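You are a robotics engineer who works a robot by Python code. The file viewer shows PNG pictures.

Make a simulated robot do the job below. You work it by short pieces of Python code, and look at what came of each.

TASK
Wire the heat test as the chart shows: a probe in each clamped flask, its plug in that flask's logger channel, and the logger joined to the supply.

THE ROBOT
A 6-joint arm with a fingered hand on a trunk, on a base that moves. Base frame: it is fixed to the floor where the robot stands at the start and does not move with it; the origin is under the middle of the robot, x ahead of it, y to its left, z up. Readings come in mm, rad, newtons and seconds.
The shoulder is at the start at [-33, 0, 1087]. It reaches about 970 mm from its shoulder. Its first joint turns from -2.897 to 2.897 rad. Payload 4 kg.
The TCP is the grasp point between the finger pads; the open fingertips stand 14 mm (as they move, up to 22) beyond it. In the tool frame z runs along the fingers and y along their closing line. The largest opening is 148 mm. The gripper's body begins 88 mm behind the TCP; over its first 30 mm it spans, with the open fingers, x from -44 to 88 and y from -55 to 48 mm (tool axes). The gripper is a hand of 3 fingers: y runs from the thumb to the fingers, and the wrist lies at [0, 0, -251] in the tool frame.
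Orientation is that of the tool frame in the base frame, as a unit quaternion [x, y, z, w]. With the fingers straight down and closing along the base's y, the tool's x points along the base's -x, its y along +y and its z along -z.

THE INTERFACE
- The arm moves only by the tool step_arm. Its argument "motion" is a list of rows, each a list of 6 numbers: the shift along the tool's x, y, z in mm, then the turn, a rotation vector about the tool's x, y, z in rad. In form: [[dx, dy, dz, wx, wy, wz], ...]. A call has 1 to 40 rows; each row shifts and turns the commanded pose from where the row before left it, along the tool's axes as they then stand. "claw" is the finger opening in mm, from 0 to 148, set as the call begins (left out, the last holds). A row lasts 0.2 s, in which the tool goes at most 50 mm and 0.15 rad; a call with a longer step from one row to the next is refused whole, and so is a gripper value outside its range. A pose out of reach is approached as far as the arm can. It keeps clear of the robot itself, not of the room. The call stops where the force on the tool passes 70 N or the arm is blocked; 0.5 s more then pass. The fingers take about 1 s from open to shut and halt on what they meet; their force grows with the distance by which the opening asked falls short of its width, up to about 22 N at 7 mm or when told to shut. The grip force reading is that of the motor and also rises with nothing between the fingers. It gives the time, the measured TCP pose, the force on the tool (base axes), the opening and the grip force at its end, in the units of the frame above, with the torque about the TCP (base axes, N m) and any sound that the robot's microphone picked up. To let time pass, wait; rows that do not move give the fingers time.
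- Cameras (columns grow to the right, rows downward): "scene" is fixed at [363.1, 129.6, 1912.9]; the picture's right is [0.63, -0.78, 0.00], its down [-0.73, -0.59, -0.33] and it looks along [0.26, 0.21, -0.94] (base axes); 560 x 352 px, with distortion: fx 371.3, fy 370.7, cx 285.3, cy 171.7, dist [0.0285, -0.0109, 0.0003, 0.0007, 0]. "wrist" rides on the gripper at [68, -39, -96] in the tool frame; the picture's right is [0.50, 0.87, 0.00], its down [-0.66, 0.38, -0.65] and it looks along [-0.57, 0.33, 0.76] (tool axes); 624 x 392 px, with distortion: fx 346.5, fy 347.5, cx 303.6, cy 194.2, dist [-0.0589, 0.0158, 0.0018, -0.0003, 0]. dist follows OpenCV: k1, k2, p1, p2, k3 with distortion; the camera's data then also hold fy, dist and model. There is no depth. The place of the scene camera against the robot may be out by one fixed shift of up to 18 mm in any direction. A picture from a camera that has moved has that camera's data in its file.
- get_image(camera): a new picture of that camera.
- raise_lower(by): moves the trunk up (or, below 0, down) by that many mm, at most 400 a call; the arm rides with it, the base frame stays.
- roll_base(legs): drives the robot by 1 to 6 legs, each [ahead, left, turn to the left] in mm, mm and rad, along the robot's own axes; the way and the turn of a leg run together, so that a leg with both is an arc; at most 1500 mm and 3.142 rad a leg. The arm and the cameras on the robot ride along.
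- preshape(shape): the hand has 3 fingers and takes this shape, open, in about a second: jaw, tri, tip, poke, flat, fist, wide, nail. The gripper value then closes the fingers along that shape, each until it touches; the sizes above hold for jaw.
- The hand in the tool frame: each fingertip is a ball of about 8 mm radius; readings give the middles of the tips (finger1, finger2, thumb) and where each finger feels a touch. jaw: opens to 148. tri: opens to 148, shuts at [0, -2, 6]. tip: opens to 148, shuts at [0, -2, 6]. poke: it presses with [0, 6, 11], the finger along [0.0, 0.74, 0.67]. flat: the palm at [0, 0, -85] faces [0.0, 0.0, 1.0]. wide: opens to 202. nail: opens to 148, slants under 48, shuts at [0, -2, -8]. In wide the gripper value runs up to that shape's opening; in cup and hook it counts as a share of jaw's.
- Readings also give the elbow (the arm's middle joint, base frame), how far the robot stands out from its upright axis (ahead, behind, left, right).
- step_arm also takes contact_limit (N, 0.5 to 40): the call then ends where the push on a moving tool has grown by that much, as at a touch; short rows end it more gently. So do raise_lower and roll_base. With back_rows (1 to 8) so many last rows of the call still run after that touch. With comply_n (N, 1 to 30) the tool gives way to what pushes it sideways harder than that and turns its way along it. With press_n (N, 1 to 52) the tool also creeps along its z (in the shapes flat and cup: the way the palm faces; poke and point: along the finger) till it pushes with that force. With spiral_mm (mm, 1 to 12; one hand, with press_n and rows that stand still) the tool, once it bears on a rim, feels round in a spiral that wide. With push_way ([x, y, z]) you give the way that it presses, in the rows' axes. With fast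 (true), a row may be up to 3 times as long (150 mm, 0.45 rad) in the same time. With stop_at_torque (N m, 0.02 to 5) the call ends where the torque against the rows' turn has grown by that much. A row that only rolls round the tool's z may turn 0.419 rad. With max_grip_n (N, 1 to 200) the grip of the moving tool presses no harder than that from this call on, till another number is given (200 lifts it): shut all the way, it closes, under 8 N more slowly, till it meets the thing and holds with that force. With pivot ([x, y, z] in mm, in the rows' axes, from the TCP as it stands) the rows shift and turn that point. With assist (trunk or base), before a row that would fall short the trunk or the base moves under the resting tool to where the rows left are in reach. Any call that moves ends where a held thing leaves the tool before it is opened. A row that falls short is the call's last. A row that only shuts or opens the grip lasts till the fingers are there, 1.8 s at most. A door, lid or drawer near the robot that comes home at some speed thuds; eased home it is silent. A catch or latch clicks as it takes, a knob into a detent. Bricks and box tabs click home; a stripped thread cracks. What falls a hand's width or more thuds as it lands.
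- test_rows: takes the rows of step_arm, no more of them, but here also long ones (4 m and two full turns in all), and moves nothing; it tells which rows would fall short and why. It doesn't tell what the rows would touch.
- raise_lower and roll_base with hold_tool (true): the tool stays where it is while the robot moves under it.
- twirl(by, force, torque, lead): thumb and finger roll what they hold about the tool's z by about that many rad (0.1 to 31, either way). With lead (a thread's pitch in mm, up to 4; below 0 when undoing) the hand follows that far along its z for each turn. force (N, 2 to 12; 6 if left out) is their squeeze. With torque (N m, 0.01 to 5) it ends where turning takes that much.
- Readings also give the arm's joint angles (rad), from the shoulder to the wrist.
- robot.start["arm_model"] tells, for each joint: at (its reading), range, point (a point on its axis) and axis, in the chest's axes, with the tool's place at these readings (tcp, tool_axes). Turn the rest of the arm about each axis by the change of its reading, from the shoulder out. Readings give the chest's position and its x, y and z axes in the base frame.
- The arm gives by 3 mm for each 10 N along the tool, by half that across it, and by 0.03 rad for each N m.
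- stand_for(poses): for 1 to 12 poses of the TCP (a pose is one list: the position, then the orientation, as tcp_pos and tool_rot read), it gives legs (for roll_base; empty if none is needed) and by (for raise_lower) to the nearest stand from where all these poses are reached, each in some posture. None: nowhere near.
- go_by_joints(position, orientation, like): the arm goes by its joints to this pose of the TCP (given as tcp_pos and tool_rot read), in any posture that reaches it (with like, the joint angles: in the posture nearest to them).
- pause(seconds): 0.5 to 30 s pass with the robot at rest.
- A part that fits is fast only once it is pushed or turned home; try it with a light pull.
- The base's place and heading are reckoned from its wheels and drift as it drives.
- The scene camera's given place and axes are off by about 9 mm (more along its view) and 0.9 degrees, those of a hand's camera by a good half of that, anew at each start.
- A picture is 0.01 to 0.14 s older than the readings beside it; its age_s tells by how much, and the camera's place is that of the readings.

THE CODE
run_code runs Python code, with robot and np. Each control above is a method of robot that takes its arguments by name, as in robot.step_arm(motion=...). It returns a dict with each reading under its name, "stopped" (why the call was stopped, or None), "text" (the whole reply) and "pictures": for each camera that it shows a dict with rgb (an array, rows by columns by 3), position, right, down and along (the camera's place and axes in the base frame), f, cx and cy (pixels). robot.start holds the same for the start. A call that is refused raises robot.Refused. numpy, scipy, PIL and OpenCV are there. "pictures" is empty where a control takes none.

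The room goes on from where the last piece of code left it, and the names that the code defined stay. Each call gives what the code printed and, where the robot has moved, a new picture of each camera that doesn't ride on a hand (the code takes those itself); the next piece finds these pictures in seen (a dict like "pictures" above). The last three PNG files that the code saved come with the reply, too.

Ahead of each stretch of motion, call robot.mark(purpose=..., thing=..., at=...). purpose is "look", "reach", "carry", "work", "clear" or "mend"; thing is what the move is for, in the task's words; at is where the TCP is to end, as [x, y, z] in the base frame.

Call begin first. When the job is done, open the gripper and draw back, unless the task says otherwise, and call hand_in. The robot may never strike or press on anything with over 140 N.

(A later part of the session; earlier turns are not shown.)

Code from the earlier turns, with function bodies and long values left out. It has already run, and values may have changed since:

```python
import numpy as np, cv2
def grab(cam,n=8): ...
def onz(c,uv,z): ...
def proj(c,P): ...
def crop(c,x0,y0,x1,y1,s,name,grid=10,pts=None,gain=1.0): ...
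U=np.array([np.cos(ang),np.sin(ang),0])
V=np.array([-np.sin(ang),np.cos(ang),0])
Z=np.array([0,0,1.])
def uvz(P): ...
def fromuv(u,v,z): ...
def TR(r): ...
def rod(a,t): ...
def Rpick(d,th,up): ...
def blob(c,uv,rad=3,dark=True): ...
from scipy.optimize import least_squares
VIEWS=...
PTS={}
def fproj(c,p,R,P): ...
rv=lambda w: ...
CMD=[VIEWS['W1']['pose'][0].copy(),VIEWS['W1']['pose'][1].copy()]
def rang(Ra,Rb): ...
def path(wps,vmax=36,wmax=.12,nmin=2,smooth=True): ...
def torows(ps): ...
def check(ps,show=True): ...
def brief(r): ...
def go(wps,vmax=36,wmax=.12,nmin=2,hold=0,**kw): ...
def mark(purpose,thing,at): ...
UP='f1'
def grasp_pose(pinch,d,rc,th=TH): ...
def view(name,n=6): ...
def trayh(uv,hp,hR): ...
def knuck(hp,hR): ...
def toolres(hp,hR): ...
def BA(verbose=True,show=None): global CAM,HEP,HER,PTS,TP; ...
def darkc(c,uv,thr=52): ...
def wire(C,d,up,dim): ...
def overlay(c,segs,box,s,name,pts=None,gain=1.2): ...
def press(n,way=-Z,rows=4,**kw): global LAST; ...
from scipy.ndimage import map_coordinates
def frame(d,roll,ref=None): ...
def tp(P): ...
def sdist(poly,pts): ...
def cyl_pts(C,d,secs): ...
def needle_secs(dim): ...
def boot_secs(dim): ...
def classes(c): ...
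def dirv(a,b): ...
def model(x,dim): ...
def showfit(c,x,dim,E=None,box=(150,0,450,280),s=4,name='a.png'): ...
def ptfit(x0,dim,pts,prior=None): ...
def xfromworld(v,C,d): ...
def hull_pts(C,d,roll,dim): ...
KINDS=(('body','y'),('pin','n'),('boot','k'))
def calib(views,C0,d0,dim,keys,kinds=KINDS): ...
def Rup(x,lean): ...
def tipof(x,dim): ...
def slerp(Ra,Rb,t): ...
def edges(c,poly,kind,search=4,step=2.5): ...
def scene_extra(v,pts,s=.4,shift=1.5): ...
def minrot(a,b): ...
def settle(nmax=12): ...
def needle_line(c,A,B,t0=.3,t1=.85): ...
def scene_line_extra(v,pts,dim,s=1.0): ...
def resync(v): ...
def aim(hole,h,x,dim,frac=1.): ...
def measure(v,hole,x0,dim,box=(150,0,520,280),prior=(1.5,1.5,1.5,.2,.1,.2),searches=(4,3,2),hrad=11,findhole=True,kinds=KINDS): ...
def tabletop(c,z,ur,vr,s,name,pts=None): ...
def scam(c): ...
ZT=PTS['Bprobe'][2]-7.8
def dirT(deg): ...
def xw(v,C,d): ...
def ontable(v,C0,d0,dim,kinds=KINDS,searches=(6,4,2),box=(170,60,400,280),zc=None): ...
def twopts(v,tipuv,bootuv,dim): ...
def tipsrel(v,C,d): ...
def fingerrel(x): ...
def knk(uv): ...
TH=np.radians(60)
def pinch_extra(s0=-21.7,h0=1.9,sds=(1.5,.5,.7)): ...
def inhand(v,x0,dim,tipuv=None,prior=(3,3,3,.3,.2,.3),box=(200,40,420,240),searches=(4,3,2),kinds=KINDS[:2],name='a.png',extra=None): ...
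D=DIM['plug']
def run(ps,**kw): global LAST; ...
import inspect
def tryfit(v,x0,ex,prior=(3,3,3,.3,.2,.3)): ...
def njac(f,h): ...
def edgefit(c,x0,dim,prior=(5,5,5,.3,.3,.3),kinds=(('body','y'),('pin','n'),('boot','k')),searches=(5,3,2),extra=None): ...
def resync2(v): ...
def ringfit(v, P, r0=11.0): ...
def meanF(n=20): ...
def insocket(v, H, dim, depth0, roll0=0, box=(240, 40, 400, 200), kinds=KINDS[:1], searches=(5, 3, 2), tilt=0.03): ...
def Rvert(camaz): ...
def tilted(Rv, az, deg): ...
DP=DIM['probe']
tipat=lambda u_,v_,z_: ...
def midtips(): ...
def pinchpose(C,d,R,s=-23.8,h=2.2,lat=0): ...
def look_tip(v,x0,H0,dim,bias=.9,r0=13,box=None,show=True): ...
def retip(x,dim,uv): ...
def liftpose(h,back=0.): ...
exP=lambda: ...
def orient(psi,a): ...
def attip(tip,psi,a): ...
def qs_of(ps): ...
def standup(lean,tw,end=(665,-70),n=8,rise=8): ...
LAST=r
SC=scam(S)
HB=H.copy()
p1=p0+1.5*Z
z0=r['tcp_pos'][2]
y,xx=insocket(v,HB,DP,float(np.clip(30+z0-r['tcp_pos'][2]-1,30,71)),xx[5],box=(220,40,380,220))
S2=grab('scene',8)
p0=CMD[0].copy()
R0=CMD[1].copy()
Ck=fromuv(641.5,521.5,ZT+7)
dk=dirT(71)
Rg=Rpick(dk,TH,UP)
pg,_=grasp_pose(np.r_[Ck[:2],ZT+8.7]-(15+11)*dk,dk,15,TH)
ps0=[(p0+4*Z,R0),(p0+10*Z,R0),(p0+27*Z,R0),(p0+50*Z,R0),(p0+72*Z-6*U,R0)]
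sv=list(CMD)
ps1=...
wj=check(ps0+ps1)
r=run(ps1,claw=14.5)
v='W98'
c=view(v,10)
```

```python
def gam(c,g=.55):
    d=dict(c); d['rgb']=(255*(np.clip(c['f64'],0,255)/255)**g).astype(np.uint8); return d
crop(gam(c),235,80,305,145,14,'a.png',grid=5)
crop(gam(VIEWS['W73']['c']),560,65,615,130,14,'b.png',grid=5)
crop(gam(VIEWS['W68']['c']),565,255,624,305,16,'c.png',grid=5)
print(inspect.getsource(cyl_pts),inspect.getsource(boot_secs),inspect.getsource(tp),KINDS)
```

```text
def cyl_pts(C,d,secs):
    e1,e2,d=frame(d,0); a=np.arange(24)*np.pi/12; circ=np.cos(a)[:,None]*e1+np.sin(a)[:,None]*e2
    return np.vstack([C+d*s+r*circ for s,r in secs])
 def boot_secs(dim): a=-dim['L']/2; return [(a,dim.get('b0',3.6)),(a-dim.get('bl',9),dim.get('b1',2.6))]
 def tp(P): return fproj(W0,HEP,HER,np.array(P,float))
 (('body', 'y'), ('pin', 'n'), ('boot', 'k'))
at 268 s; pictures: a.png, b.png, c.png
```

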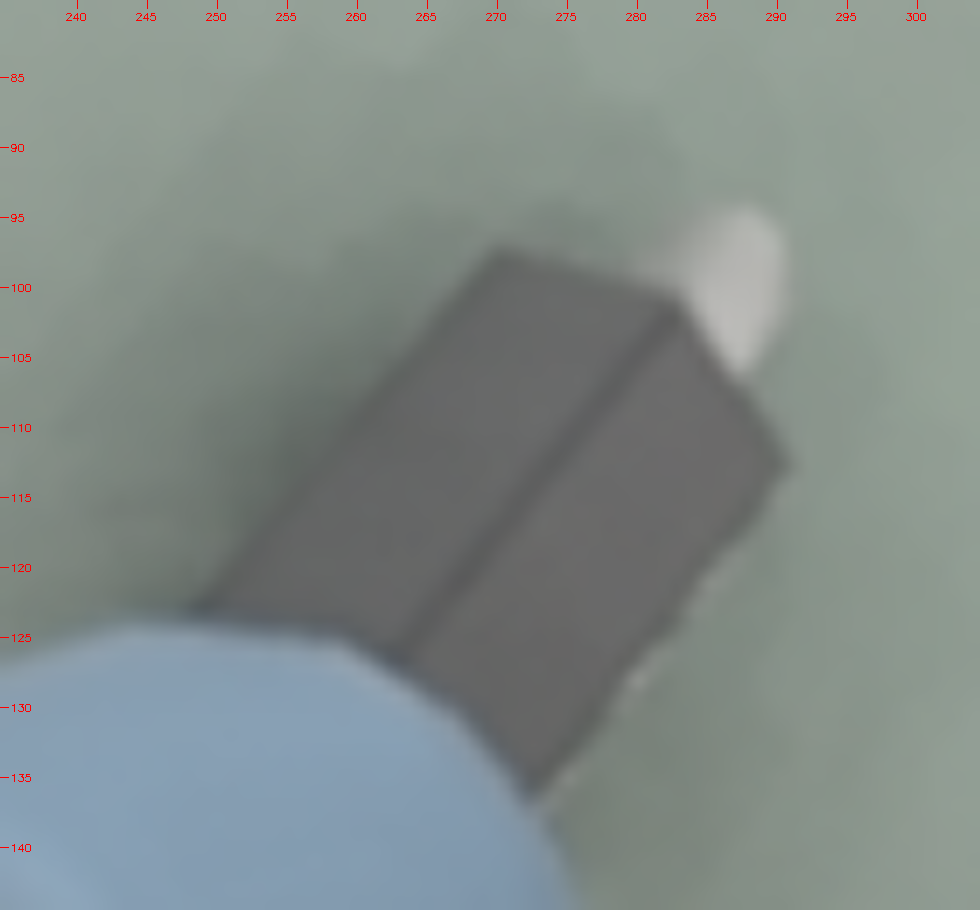

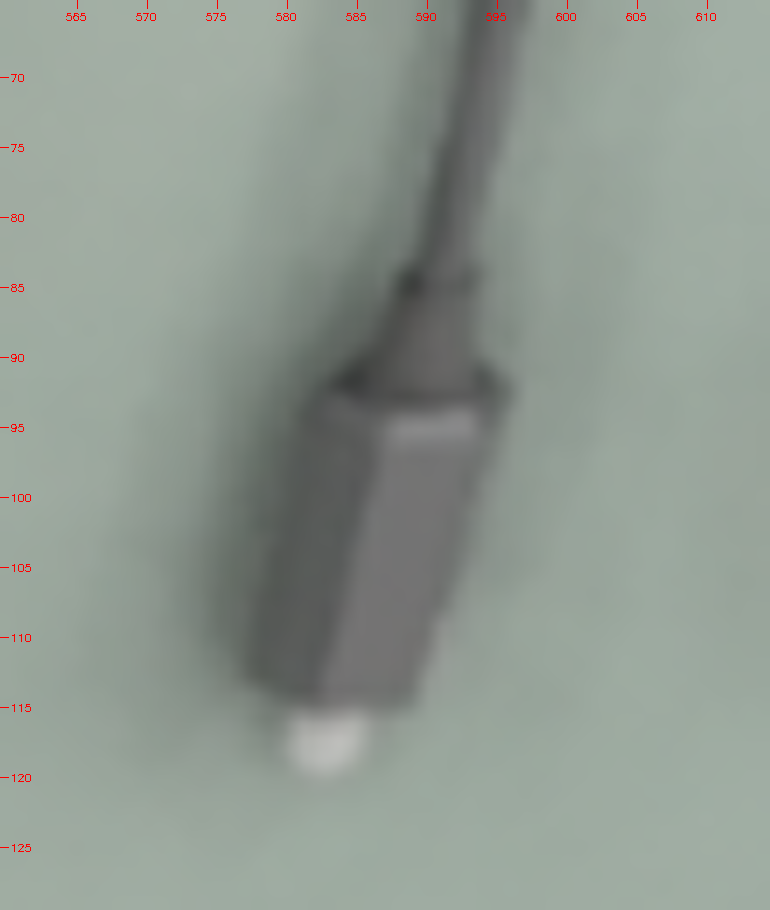

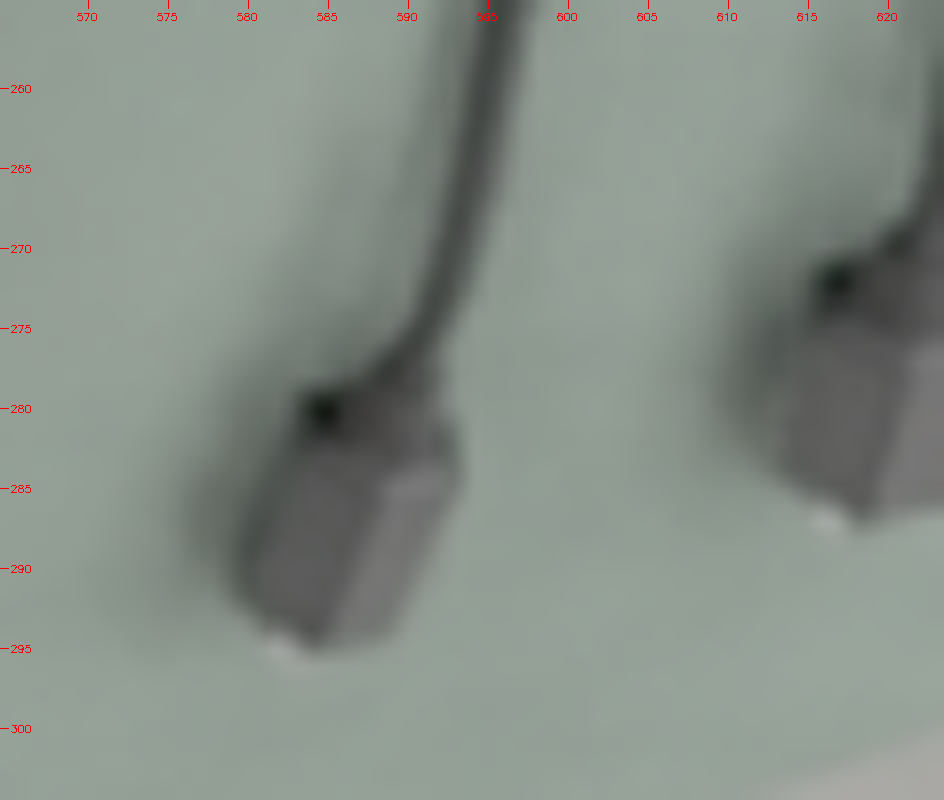

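```python
KK=(('body','k'),('pin','n'),('boot','k'))
DK=dict(D); DK.update(L=30.,AF=13.,pin=10.5,pd=4.8,cone=2.5,tipr=1.5,b0=4.,b1=2.9,bl=10.)
def fitdims(obs,dim,names,sd,searches=(4,3,2,2),kinds=KK):
    # obs: list of [view, C, d]; parts lie on the bench
    y0=np.r_[np.concatenate([np.r_[C[:2],np.arctan2(d[1],d[0])] for _,C,d in obs]),[dim[k] for k in names]]; y=y0.copy(); n=len(obs)
    def un(y):
        dm=dict(dim); dm.update(zip(names,y[3*n:])); return dm,[xw(o[0],np.r_[y[3*i:3*i+2],ZT+dm['AF']/2],np.array([np.cos(y[3*i+2]),np.sin(y[3*i+2]),0])) for i,o in enumerate(obs)]
    for se in searches:
        dm,xs=un(y); Es=[{k:edges(VIEWS[o[0]]['c'],model(x_,dm)[k],kd,se,1.2) for k,kd in kinds} for o,x_ in zip(obs,xs)]
        def f(y):
            dm,xs=un(y); out=[]
            for x_,E in zip(xs,Es):
                M=model(x_,dm); out+=[sdist(M[k],E[k])/.6 for k in E if len(E[k])]
            return np.concatenate(out+[(y-y0)/np.r_[[4,4,.1]*n,sd]])
        y=least_squares(f,y,jac=njac(f,np.r_[[.05,.05,.002]*n,[.03]*len(names)]),loss='cauchy',x_scale=np.r_[[1,1,.03]*n,[1]*len(names)]).x
    dm,xs=un(y); print({k:round(dm[k],2) for k in names})
    res=[(np.r_[y[3*i:3*i+2],ZT+dm['AF']/2],np.array([np.cos(y[3*i+2]),np.sin(y[3*i+2]),0])) for i in range(n)]
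    for C,d in res: print(uvz(C).round(1),np.degrees(np.arctan2(d@V,d@U)).round(1))
    return dm,res,xs,Es
B_=onz(CAM['W98'],(283,100.7),ZT+13); A_=onz(CAM['W98'],(270.3,97.2),ZT+6.5); C_=onz(CAM['W98'],(291.3,112.7),ZT+13); print(uvz(A_).round(1),uvz(B_).round(1),uvz(C_).round(1),uvz(onz(CAM['W98'],(288,96),ZT+6.5)).round(1))
C2=(B_+C_)/2-15*dk
C1,d1=twopts('W73',(582.5,119.3),(591,84.5),DK)
DK,res,xs,Es=fitdims([['W98',C2,dk],['W73',C1,d1]],DK,['L','AF','pin','pd','bl','b0','b1'],[3,2,3,1,2,.7,.7])
showfit(gam(VIEWS['W98']['c']),xs[0],DK,Es[0],box=(210,80,310,180),s=9,name='a.png'); showfit(gam(VIEWS['W73']['c']),xs[1],DK,Es[1],box=(565,70,615,130),s=14,name='b.png')
```

```text
[638.7 536.3 806.8] [641.8 534.9 813.3] [649.  532.6 813.3] [649.1 544.  806.8]
len 48.8 50.5
{'L': np.float64(28.62), 'AF': np.float64(12.8), 'pin': np.float64(10.37), 'pd': np.float64(-0.0), 'bl': np.float64(10.91), 'b0': np.float64(4.88), 'b1': np.float64(2.34)}
[640.4 520.6 806.7] 69.2
[683.7 503.6 806.7] 60.4
at 268 s; pictures: a.png, b.png
```

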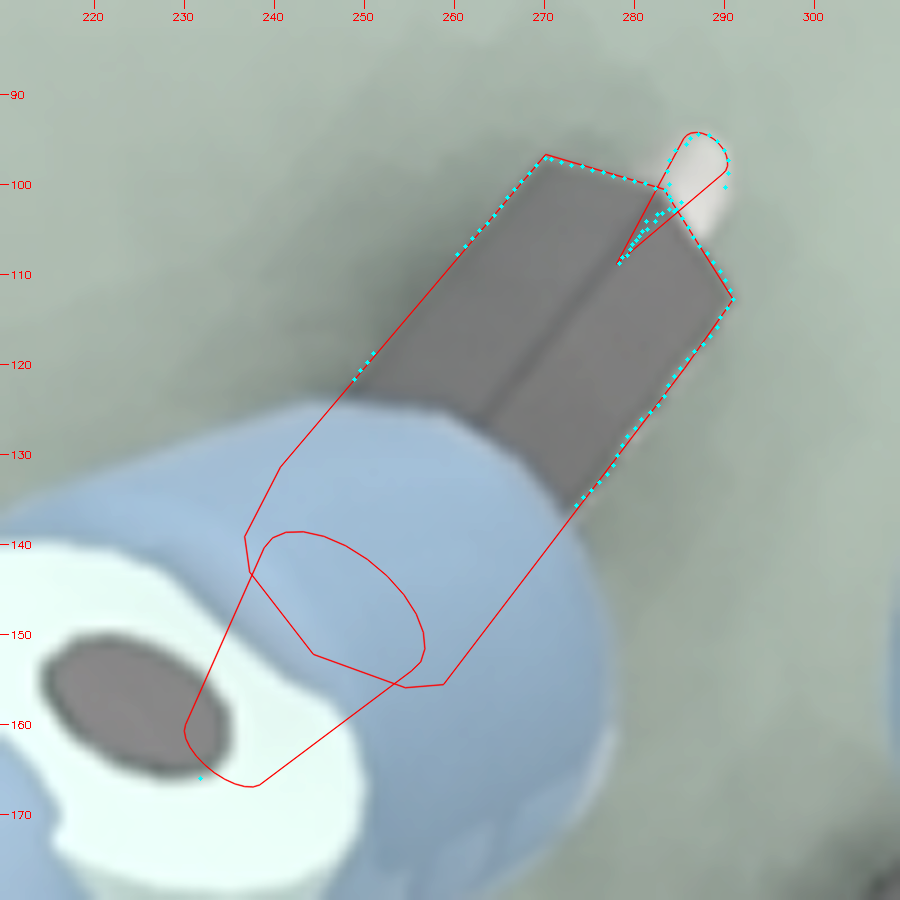

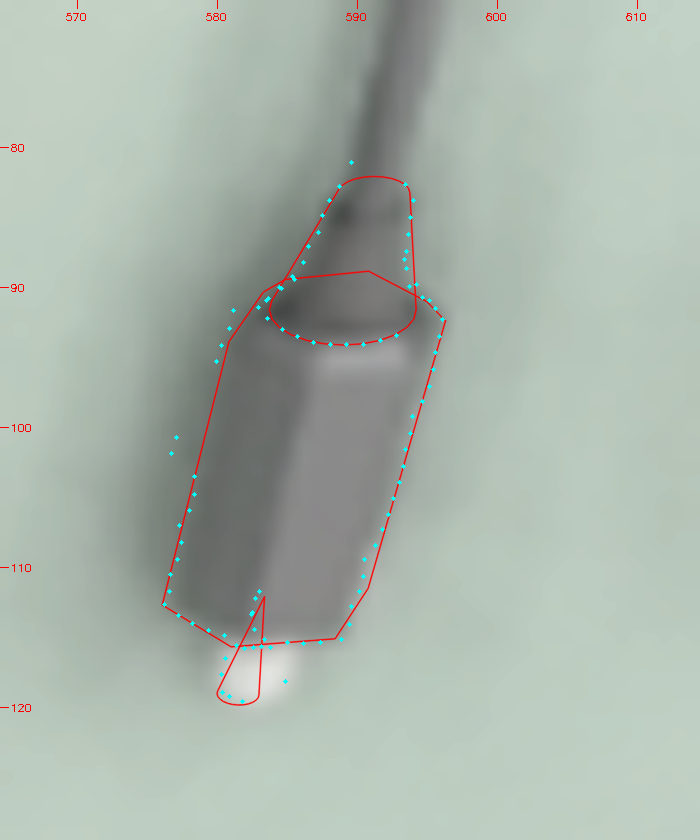

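```python
DK=dict(D); DK.update(pin=10.4,pd=4.8,cone=2.6,tipr=1.4); KB=(('body','k'),)
Ck,dk=res[0]; Ck=Ck-.2*dk; Ck[2]=ZT+6.5; K1=res[1]
resync2(v); Rg=Rpick(dk,TH,UP); pg=pinchpose(Ck,dk,Rg,s=-23.5)
r=go([(pg+16*Z-2*dk,Rg),(pg+8.5*Z,Rg)],vmax=7)
print(settle()); v='W99'; c=view(v,10)
Ck,dk=ontable(v,Ck,dk,DK,kinds=KB,box=(220,60,400,220),searches=(4,3,2)); tipsrel(v,Ck,dk)
```

```text
rows 6 margin 0.17 jump 0.03 err 0.0 min|j5| 1.04 [-0.31  0.71  0.    2.39  2.3   1.08 -2.23]
stop: None | t 269.5 | tcp [367.5, 713.9, 827.6] d [-0.8 -0.4  0.5] | F [-0.1, -0.5, -0.3] T [0.03, -0.02, 0.01] | gap 14.9 gf 0.0 tips [[13.4, 8.4, 5.6], [-14.1, 8.5, 5.5], [-0.3, -15.0, 5.7]] | q [-0.311, 0.714, 0.0, 2.391, 2.313, 1.089, -2.234]
    joints allow a turn about the tool's z of: [5.236, -0.698]
1
on table [639.4 519.5 806.8] dir 68.9 {'body': 70}
tips s,lat,h [[-10.3, -0.3, 31.4], [-22.1, -14.2, 10.8], [-21.9, 13.1, 10.9]]
at 269 s; pictures: scene, a.png
```

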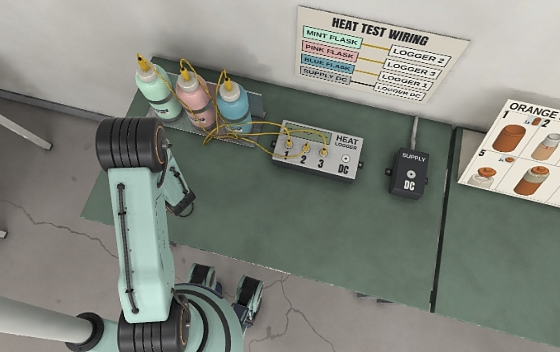

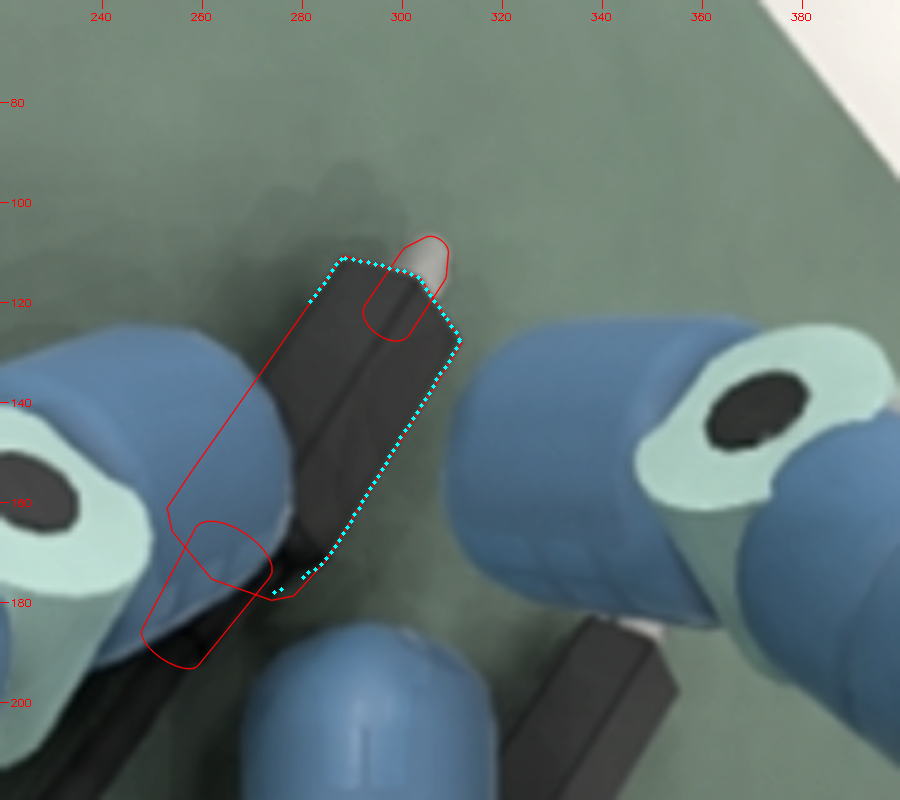

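```python
resync2(v); p0=CMD[0].copy(); R0=CMD[1].copy(); sh=-.9*dk+.5*np.cross(Z,dk)
r=run([(p0-h*Z+sh*min(1,h/4),R0) for h in (2.5,5.5,7.5,8.8,10,11.2,12.4,13.4)],contact_limit=4)
p1=CMD[0].copy(); R1=CMD[1].copy()
r=run([(p1-2*Z,R1)]*2); p,R=TR(r); print('tip heights',((np.array(r['fingertips'])@R.T+p)[:,2]-ZT).round(1))
v='W100'; c=view(v,10); Ck,dk=ontable(v,Ck,dk,DK,kinds=KB,box=(220,60,400,220),searches=(4,3,2)); tipsrel(v,Ck,dk)
crop(gam(c),250,80,350,210,8,'b.png')
```

```text
stop: stopped in row 8: the force on the tool changed by as much as was asked; the commanded pose now lies on the row's line, as far along as the tool got | t 271.6 | tcp [366.2, 713.7, 817.7] d [0. 0. 0.] | F [0.2, 0.3, 1.4] T [-0.02, -0.03, -0.01] | gap 14.8 gf 0.1 tips [[13.4, 8.4, 5.6], [-13.2, 8.5, 5.6], [-0.3, -15.0, 5.7]] | q [-0.305, 0.745, 0.0, 2.382, 2.318, 1.105, -2.253]
    touch: [-, [-34.1, 12.1, -4.8], [-5.0, -15.8, 15.5]]
    joints allow a turn about the tool's z of: [5.236, -0.698]
    stopped in row 8: the force on the tool changed by as much as was asked; the commanded pose now lies on the row's line, as far along as the tool got
stop: None | t 272.5 | tcp [366.0, 713.6, 817.4] d [-0.2 -0.1  1.7] | F [-0.3, 0.0, 7.6] T [0.03, 0.04, 0.03] | gap 15.0 gf 0.0 tips [[13.4, 8.4, 5.6], [-12.4, 8.0, 4.8], [-0.4, -13.6, 6.2]] | q [-0.305, 0.749, 0.0, 2.381, 2.316, 1.107, -2.253]
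    touch: [-, [-34.3, 11.5, -3.6], [-5.1, -15.6, 14.7]]
    joints allow a turn about the tool's z of: [5.236, -0.698]
tip heights [28.1  8.9  7.9]
on table [640.  520.6 806.8] dir 68.2 {'body': 45}
tips s,lat,h [[-12.8, 0.9, 22.0], [-24.5, -11.8, 2.9], [-23.8, 12.9, 1.8]]
at 272 s; pictures: scene, a.png, b.png
```

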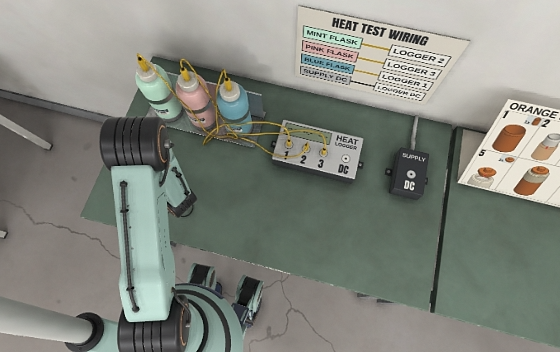

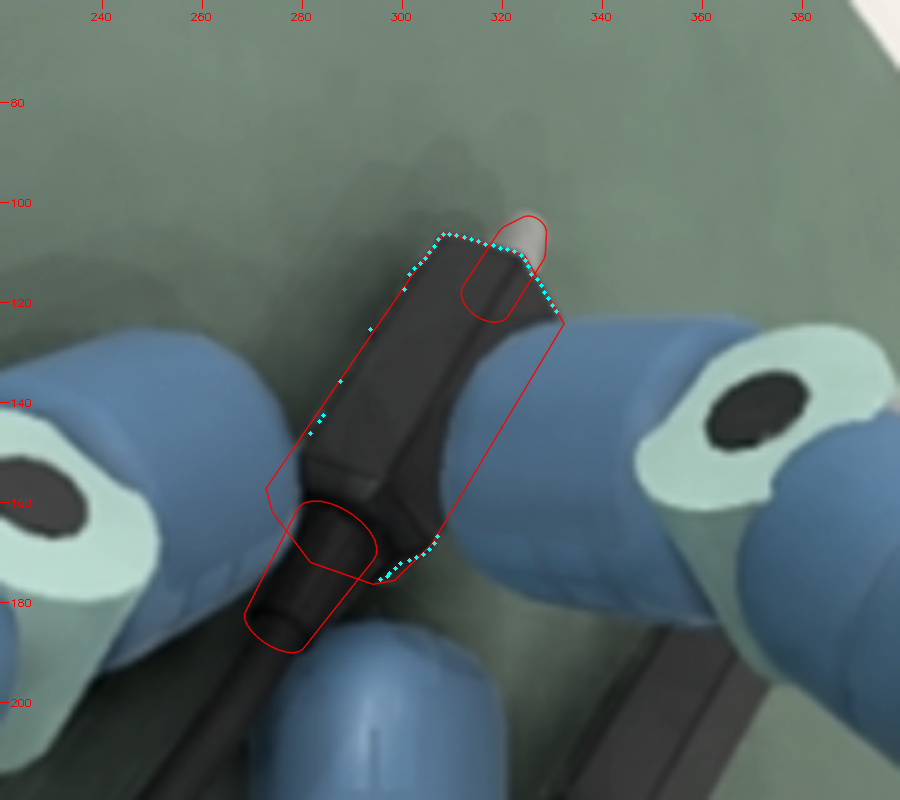

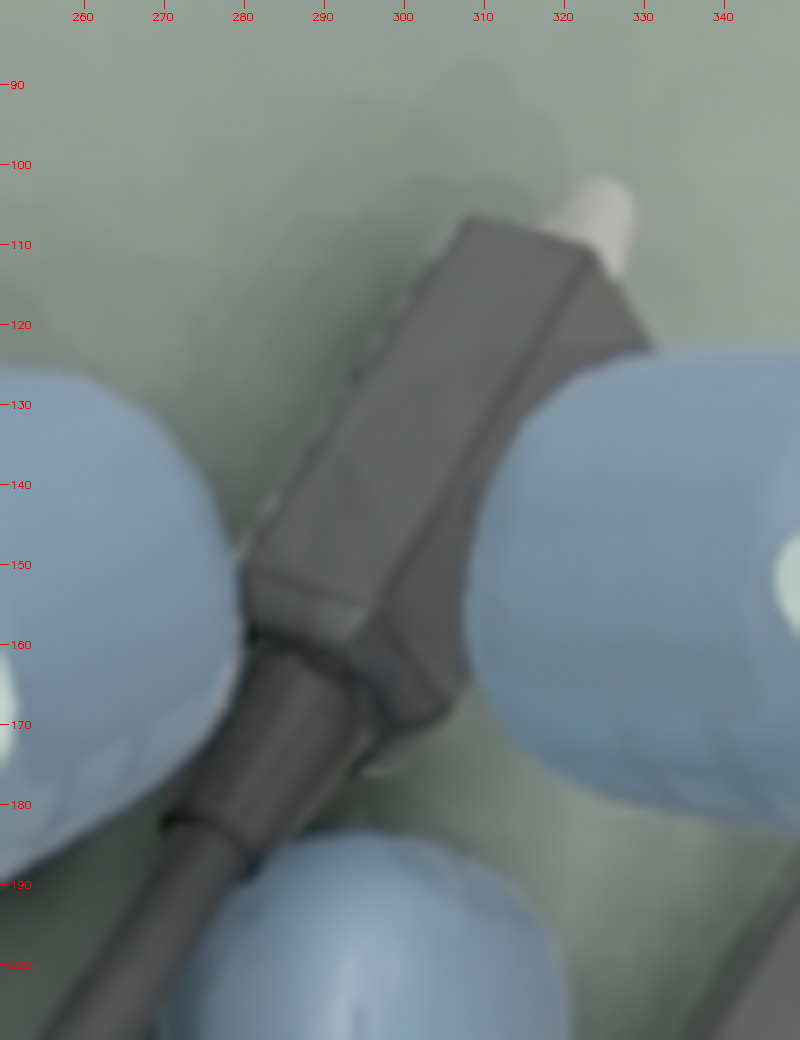

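```python
p1=CMD[0].copy(); R1=CMD[1].copy()
r=run([(p1-.5*Z+1.2*dk,R1)]*3,claw=0,max_grip_n=7.5)
mark('carry',"first plug of the black lead, to the supply's DC socket",PTS['SDC']+65*Z)
p1=CMD[0].copy(); ax=np.cross(Z,dk)
r=run([(p1+h*Z,rod(ax,max(0,h-9)*.005)@R1) for h in (4,9,15,21,27)])
print(settle()); v='W101'; c=view(v,10); x=inhand(v,xw('W100',Ck,dk),DK,box=(220,40,400,220),extra=pinch_extra(s0=-23,h0=4,sds=(1.5,.7,1.5)),searches=(8,4,2),kinds=KB); fingerrel(x); XK=x.copy()
```

```text
stop: None | t 273.6 | tcp [366.3, 715.6, 815.3] d [0.2 0.7 0.1] | F [-0.3, -0.1, 3.9] T [0.04, 0.0, 0.0] | gap 3.4 gf 5.1 tips [[6.9, 3.4, 6.1], [-7.9, 6.6, 5.3], [0.3, -8.9, 6.6]] | q [-0.307, 0.754, 0.0, 2.377, 2.32, 1.108, -2.255]
    mean force: [-0.15, -0.16, 3.46]
    touch: [[2.4, 1.2, 10.0], [-6.5, 1.4, 6.9], [-1.3, -4.8, 7.0]]
    joints allow a turn about the tool's z of: [5.236, -0.698]
stop: None | t 275.0 | tcp [367.5, 714.5, 842.6] d [ 1.4 -0.4  0.4] | F [-0.1, 0.8, 0.5] T [-0.02, 0.01, 0.0] | gap 2.3 gf 3.4 tips [[4.7, 3.6, 5.0], [-7.9, 6.6, 5.3], [0.3, -8.9, 6.6]] | q [-0.342, 0.607, 0.0, 2.407, 2.313, 0.935, -2.155]
    touch: [-, [-5.6, 1.7, 7.1], [-0.2, -4.3, 7.1]]
    joints allow a turn about the tool's z of: [5.061, -0.698]
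1
x [ 2.7  2.6 28.9] [64.2 -0.4 -4. ] ex [-0.6  0.3 -0.5] {'body': 37} tip [649.2 544.1 824.7] d [ 0.347  0.924 -0.16 ]
finger s,rad,ang [(-20.5, 12.4, 92), (-24.4, 9.4, 160), (-23.4, 9.3, 20)]
at 275 s; pictures: scene, a.png
```

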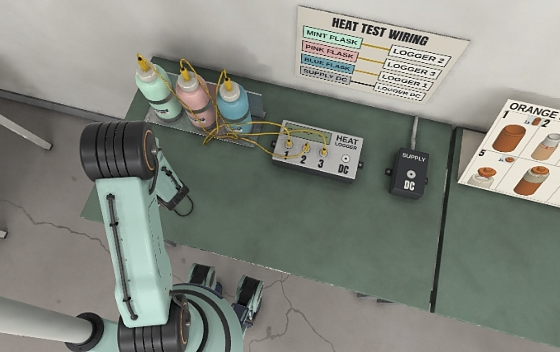

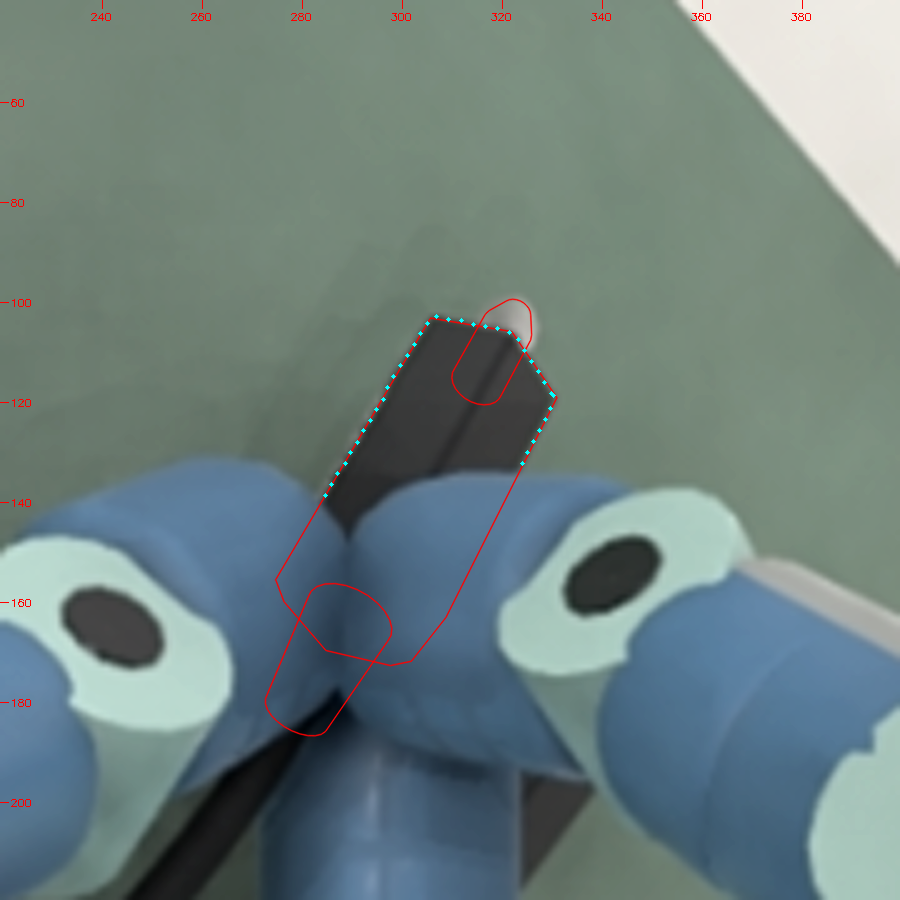

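```python
resync2(v); R1=CMD[1].copy(); Ri=Rup(XK,np.radians(100))
ps=path([(fromuv(622,480,890),slerp(R1,Ri,.25)),(fromuv(600,400,935),slerp(R1,Ri,.75)),(fromuv(600,330,940),Ri)],vmax=24,wmax=.11); wj=check(ps); assert wj[2]<1 and wj[0]>.05
r=run(ps)
print(settle()); v='W102'; c=view(v); crop(gam(c,.8),0,0,624,392,2,'w.png',grid=50,pts=[tp(tipof(XK,DK))])
```

```text
rows 16 margin 0.16 jump 0.59 err 0.1 min|j5| 0.25 [-0.67  0.23  0.    2.16 -0.62  0.96  0.44]
stop: None | t 278.6 | tcp [408.4, 550.8, 939.9] d [-1.2  2.1 -0.1] | F [-0.2, -0.6, -0.6] T [0.02, 0.01, -0.01] | gap 1.6 gf 3.2 tips [[4.7, 3.6, 5.0], [-8.0, 5.7, 5.8], [0.3, -8.9, 6.6]] | q [-0.675, 0.232, 0.0, 2.159, -0.618, 0.955, 0.449]
    touch: [-, [-3.7, 2.4, 6.6], -]
    joints allow a turn about the tool's z of: [2.443, -3.316]
1
at 279 s; pictures: scene, w.png
```

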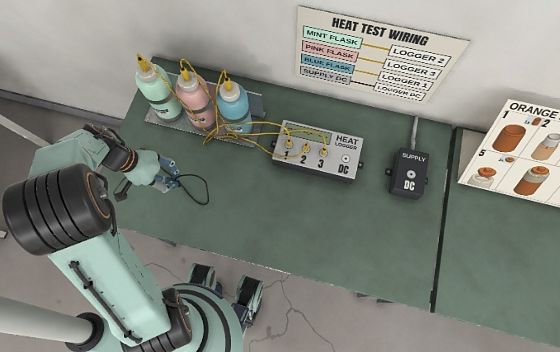

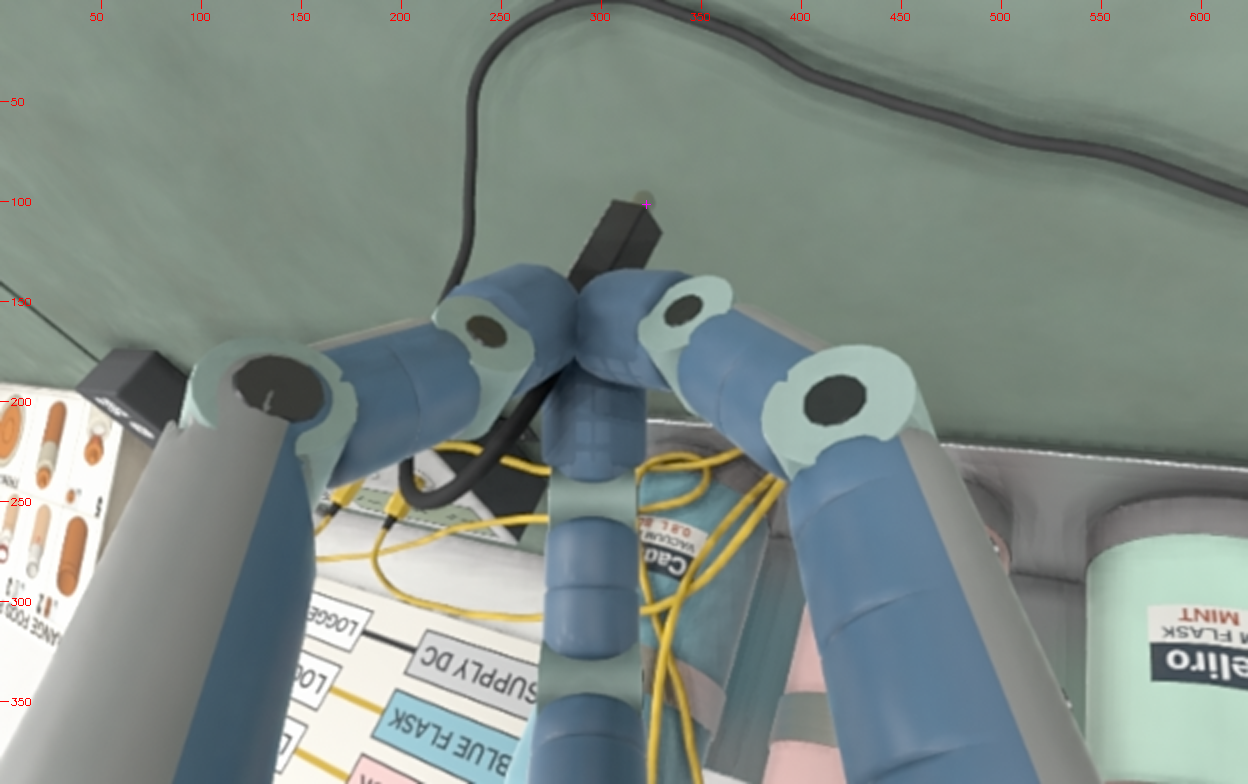

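```python
mark('carry',"first plug of the black lead, to the supply's DC socket",CMD[0]-220*V)
r=robot.roll_base(legs=[[0,-220,0]]); LAST=r; CMD[0],CMD[1]=TR(r); brief(r); print(r['robot x, y, heading'])
print(settle()); v='W103'; c=view(v); crop(gam(c,.8),0,0,624,392,2,'w.png',grid=50,pts=np.vstack([tp(tipof(XK,DK)),proj(CAM[v],[PTS[k] for k in ('L1','L2','L3','LDC','SDC','screwL')])]))
```

```text
stop: None | t 281.3 | tcp [500.5, 346.4, 939.3] d [0. 0. 0.] | F [0.8, -0.3, -0.7] T [0.0, 0.03, -0.03] | gap 1.1 gf 5.1 tips [[4.7, 3.6, 5.0], [-8.0, 5.7, 5.8], [0.3, -8.9, 6.6]] | q [-0.677, 0.232, 0.0, 2.161, -0.618, 0.955, 0.45]
    touch: [-, [-4.0, 1.8, 7.0], -]
[277.9, 94.6, 0.419]
1
at 281 s; pictures: scene, w.png
```

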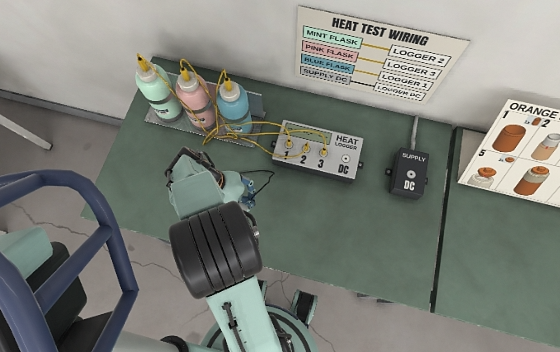

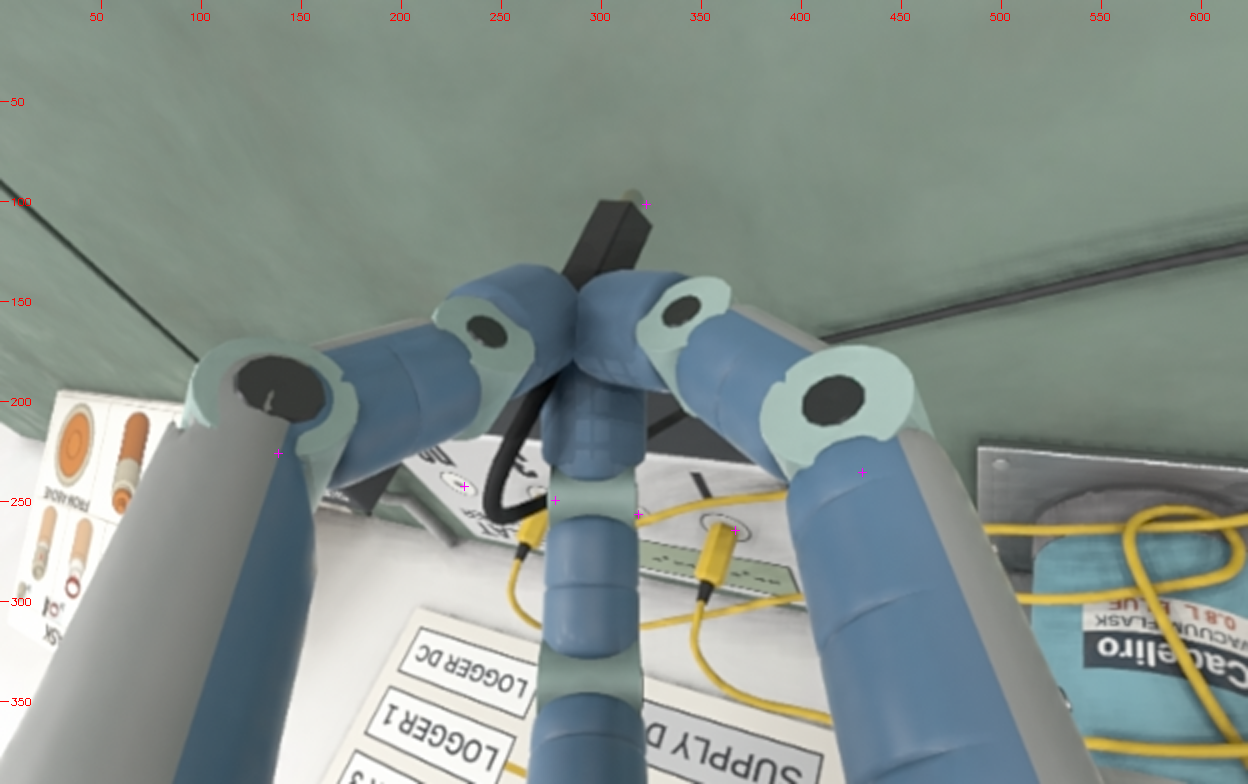

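```python
x=inhand(v,XK,DK,tipuv=(316.3,97),box=(260,60,380,170),extra=pinch_extra(s0=-23,h0=4.5,sds=(1.5,.8,1.5)),searches=(4,3,2),kinds=KB); fingerrel(x); XK=x.copy()
dl=onz(CAM[v],(228.5,240.5),854.2)-PTS['LDC']; print('odometry shift',uvz(dl).round(1))
hole=PTS['SDC']+np.r_[dl[:2],0]*.7; hole[2]=853.5
resync2(v); R1=CMD[1].copy(); Ri=Rup(XK,np.radians(125)); pe=hole+16*Z-Ri@tipof(XK,DK)
wps=[(fromuv(625,-60,935),slerp(R1,Ri,.15)),(fromuv(660,-270,935),slerp(R1,Ri,.6)),(fromuv(745,-350,940),Ri),(pe+10*Z-12*U-4*V,Ri),(pe,Ri)]
ps=path(wps,vmax=26,wmax=.1); wj=check(ps); assert wj[2]<1 and wj[0]>.05 and wj[1]<.4
r=run(ps)
print(settle()); v='W104'; c=view(v,10); crop(gam(c,.8),0,0,624,392,2,'w.png',grid=50,pts=[tp(tipof(XK,DK)),proj(CAM[v],hole)])
```

```text
x [ 2.9  0.7 30. ] [ 65.1  -3.4 -10.7] ex [-1.1  0.2 -0.5] {'body': 39} tip [599.4  96.8 885.8] d [-0.045 -0.024 -0.999]
finger s,rad,ang [(-21.5, 13.3, 101), (-25.4, 9.2, 164), (-23.8, 9.1, 32)]
odometry shift [-4.3 -2.8  0.1]
rows 25 margin 0.21 jump 0.16 err 0.0 min|j5| 0.33 [ 0.41  0.49  0.    1.7  -0.38  0.45 -1.08]
stop: None | t 286.6 | tcp [870.0, 42.1, 922.5] d [ 1.5  0.2 -0.4] | F [-0.5, 0.3, -0.5] T [-0.03, -0.01, 0.0] | gap 0.2 gf 3.2 tips [[5.1, 2.5, 4.9], [-7.2, 5.6, 6.1], [0.3, -8.9, 6.6]] | q [0.417, 0.496, 0.0, 1.702, -0.375, 0.449, -1.084]
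    joints allow a turn about the tool's z of: [4.014, -1.92]
3
at 287 s; pictures: scene, a.png, w.png
```

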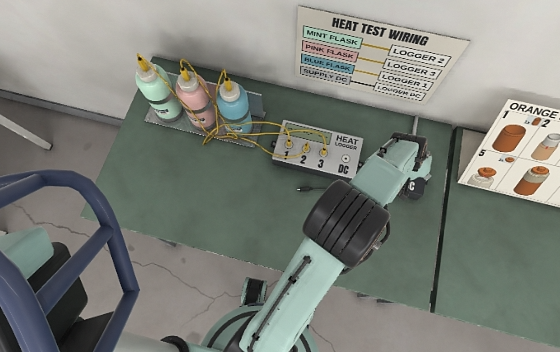

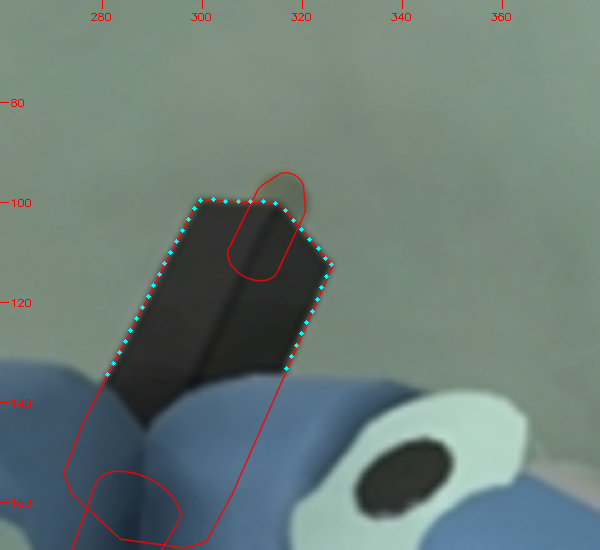

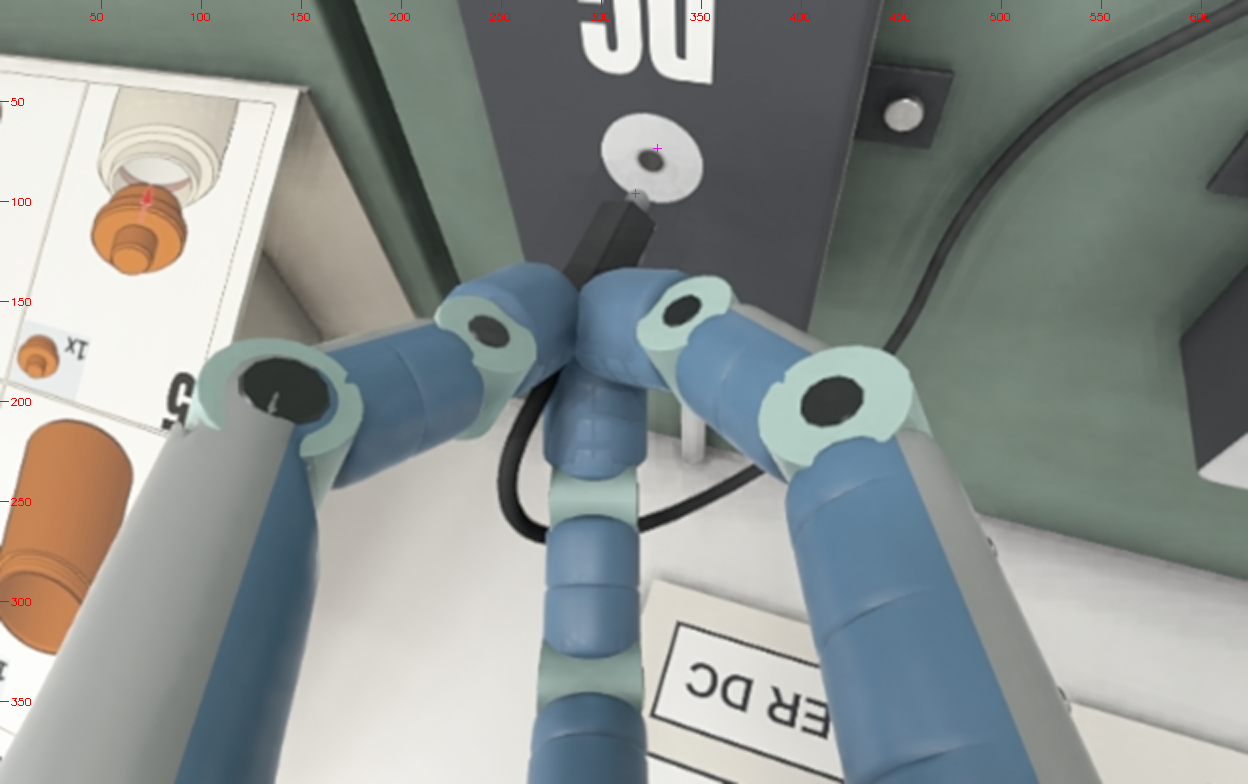

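```python
def discfit(v,P,r0=12.5):
    c=VIEWS[v]['c']; g=c['f64'].mean(2); P=np.array(P,float)
    for it in range(3):
        out=[]
        for a in np.arange(0,2*np.pi,.08):
            rr=r0+(np.arange(-2.5,2.51,.05) if it==0 else np.arange(-1.3,1.31,.05)); Q=P+rr[:,None]*(np.cos(a)*U+np.sin(a)*V); uv=proj(CAM[v],Q)
            if uv.min()<1 or uv[:,0].max()>622 or uv[:,1].max()>390: continue
            s=map_coordinates(g,[uv[:,1],uv[:,0]],order=1); gr=-(s[4:]-s[:-4]); j=gr.argmax()
            if s[0]<150 or s[0]-s.min()<70 or j<2 or j>len(gr)-3: continue
            w=np.clip(gr-.5*gr[j],0,None); out.append((w@Q[2:-2])/w.sum())
        if len(out)<12: return None,None,0
        out=np.array(out); f=least_squares(lambda y:np.hypot(out[:,0]-y[0],out[:,1]-y[1])-y[2],[P[0],P[1],r0],loss='cauchy',f_scale=.15); P[:2]=f.x[:2]; r0=f.x[2]
    return P,r0,len(out)
for vv,k in (('W39','L3'),('W39','LDC'),('W60','L2'),('W82','L1')):
    P,rr,n=discfit(vv,np.r_[(PTS[k]+1*U)[:2],854.2]); print(vv,k,uvz(P).round(1),round(rr,2),n)
P,rr,n=discfit(v,onz(CAM[v],(325.3,79.7),854.2)); print('SDC',uvz(P).round(1),round(rr,2),n,'cam h',CAM[v]['position'][2]-854.2, 'hole',uvz(onz(CAM[v],blob(c,(325.3,79.7),11),854.2)).round(1))
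x=inhand(v,XK,DK,tipuv=(318.5,97),box=(280,50,370,150),extra=pinch_extra(s0=-23.5,h0=4.5,sds=(1.5,.8,1.5)),searches=(3,2,2),kinds=KB); fingerrel(x)
crop(gam(c,.7),295,60,355,125,14,'b.png',grid=5,pts=[tp(tipof(x,DK))])
```

```text
W39 L3 [819.  -55.9 854.2] 12.37 75
W39 LDC [ 818.4 -126.5  854.2] 12.26 79
W60 L2 [818.2  -1.5 854.2] 12.3 79
W82 L1 [818.2  53.1 854.2] 12.3 75
SDC [ 816.7 -331.4  854.2] 12.85 75 cam h 133.8251598464684 hole [ 816.9 -331.6  854.2]
x [ 3.1  1.2 30.4] [ 64.4  -2.6 -12.4] ex [-0.9  0.5 -0.3] {'body': 27} tip [ 815.2 -329.8  868.4] d [ 0.009  0.02  -1.   ]
finger s,rad,ang [(-22.0, 13.2, 97), (-25.2, 9.0, 162), (-24.4, 9.2, 34)]
at 287 s; pictures: a.png, b.png
```

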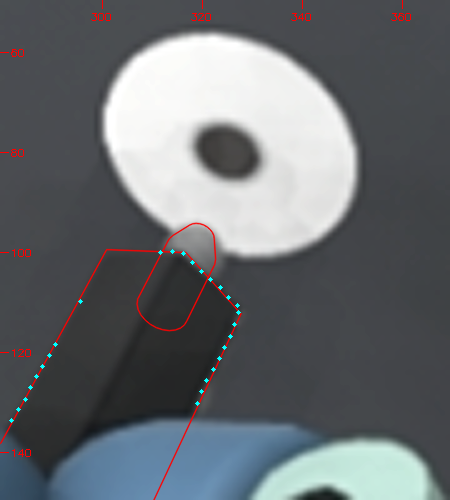

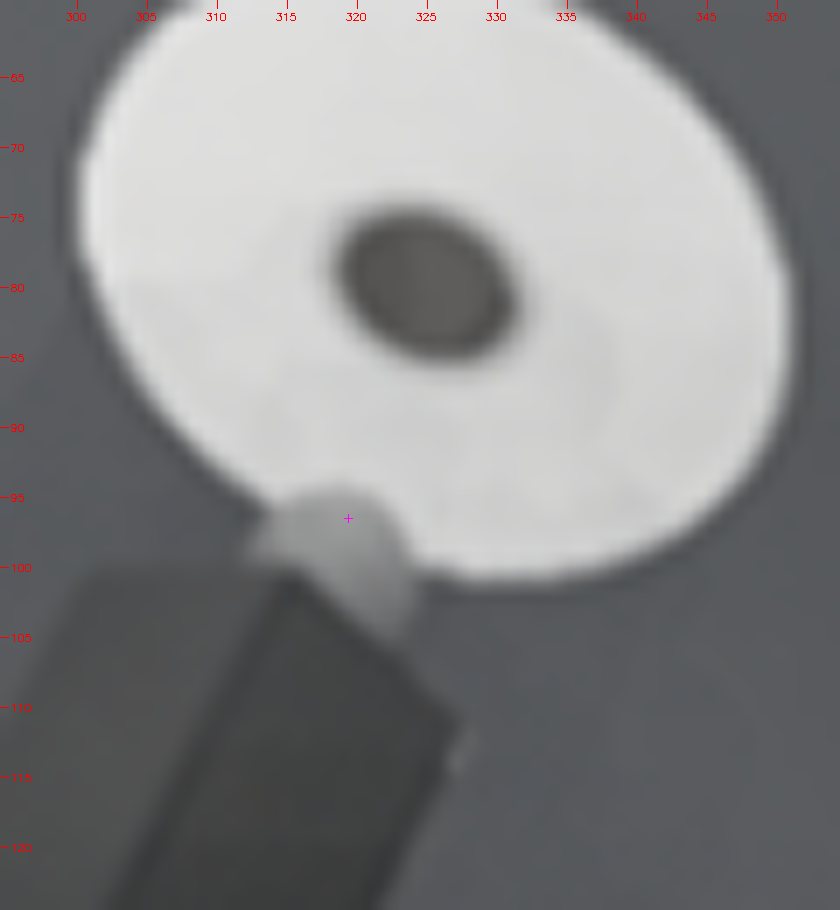

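```python
crop(gam(VIEWS['W60']['c'],.6),0,25,175,185,6,'a.png',grid=10)
crop(gam(VIEWS['W44']['c'],.6),0,0,70,90,10,'b.png',grid=10)
crop(gam(VIEWS['W39']['c'],.6),0,0,110,75,10,'c.png',grid=10)
```

```text
at 287 s; pictures: a.png, b.png, c.png
```

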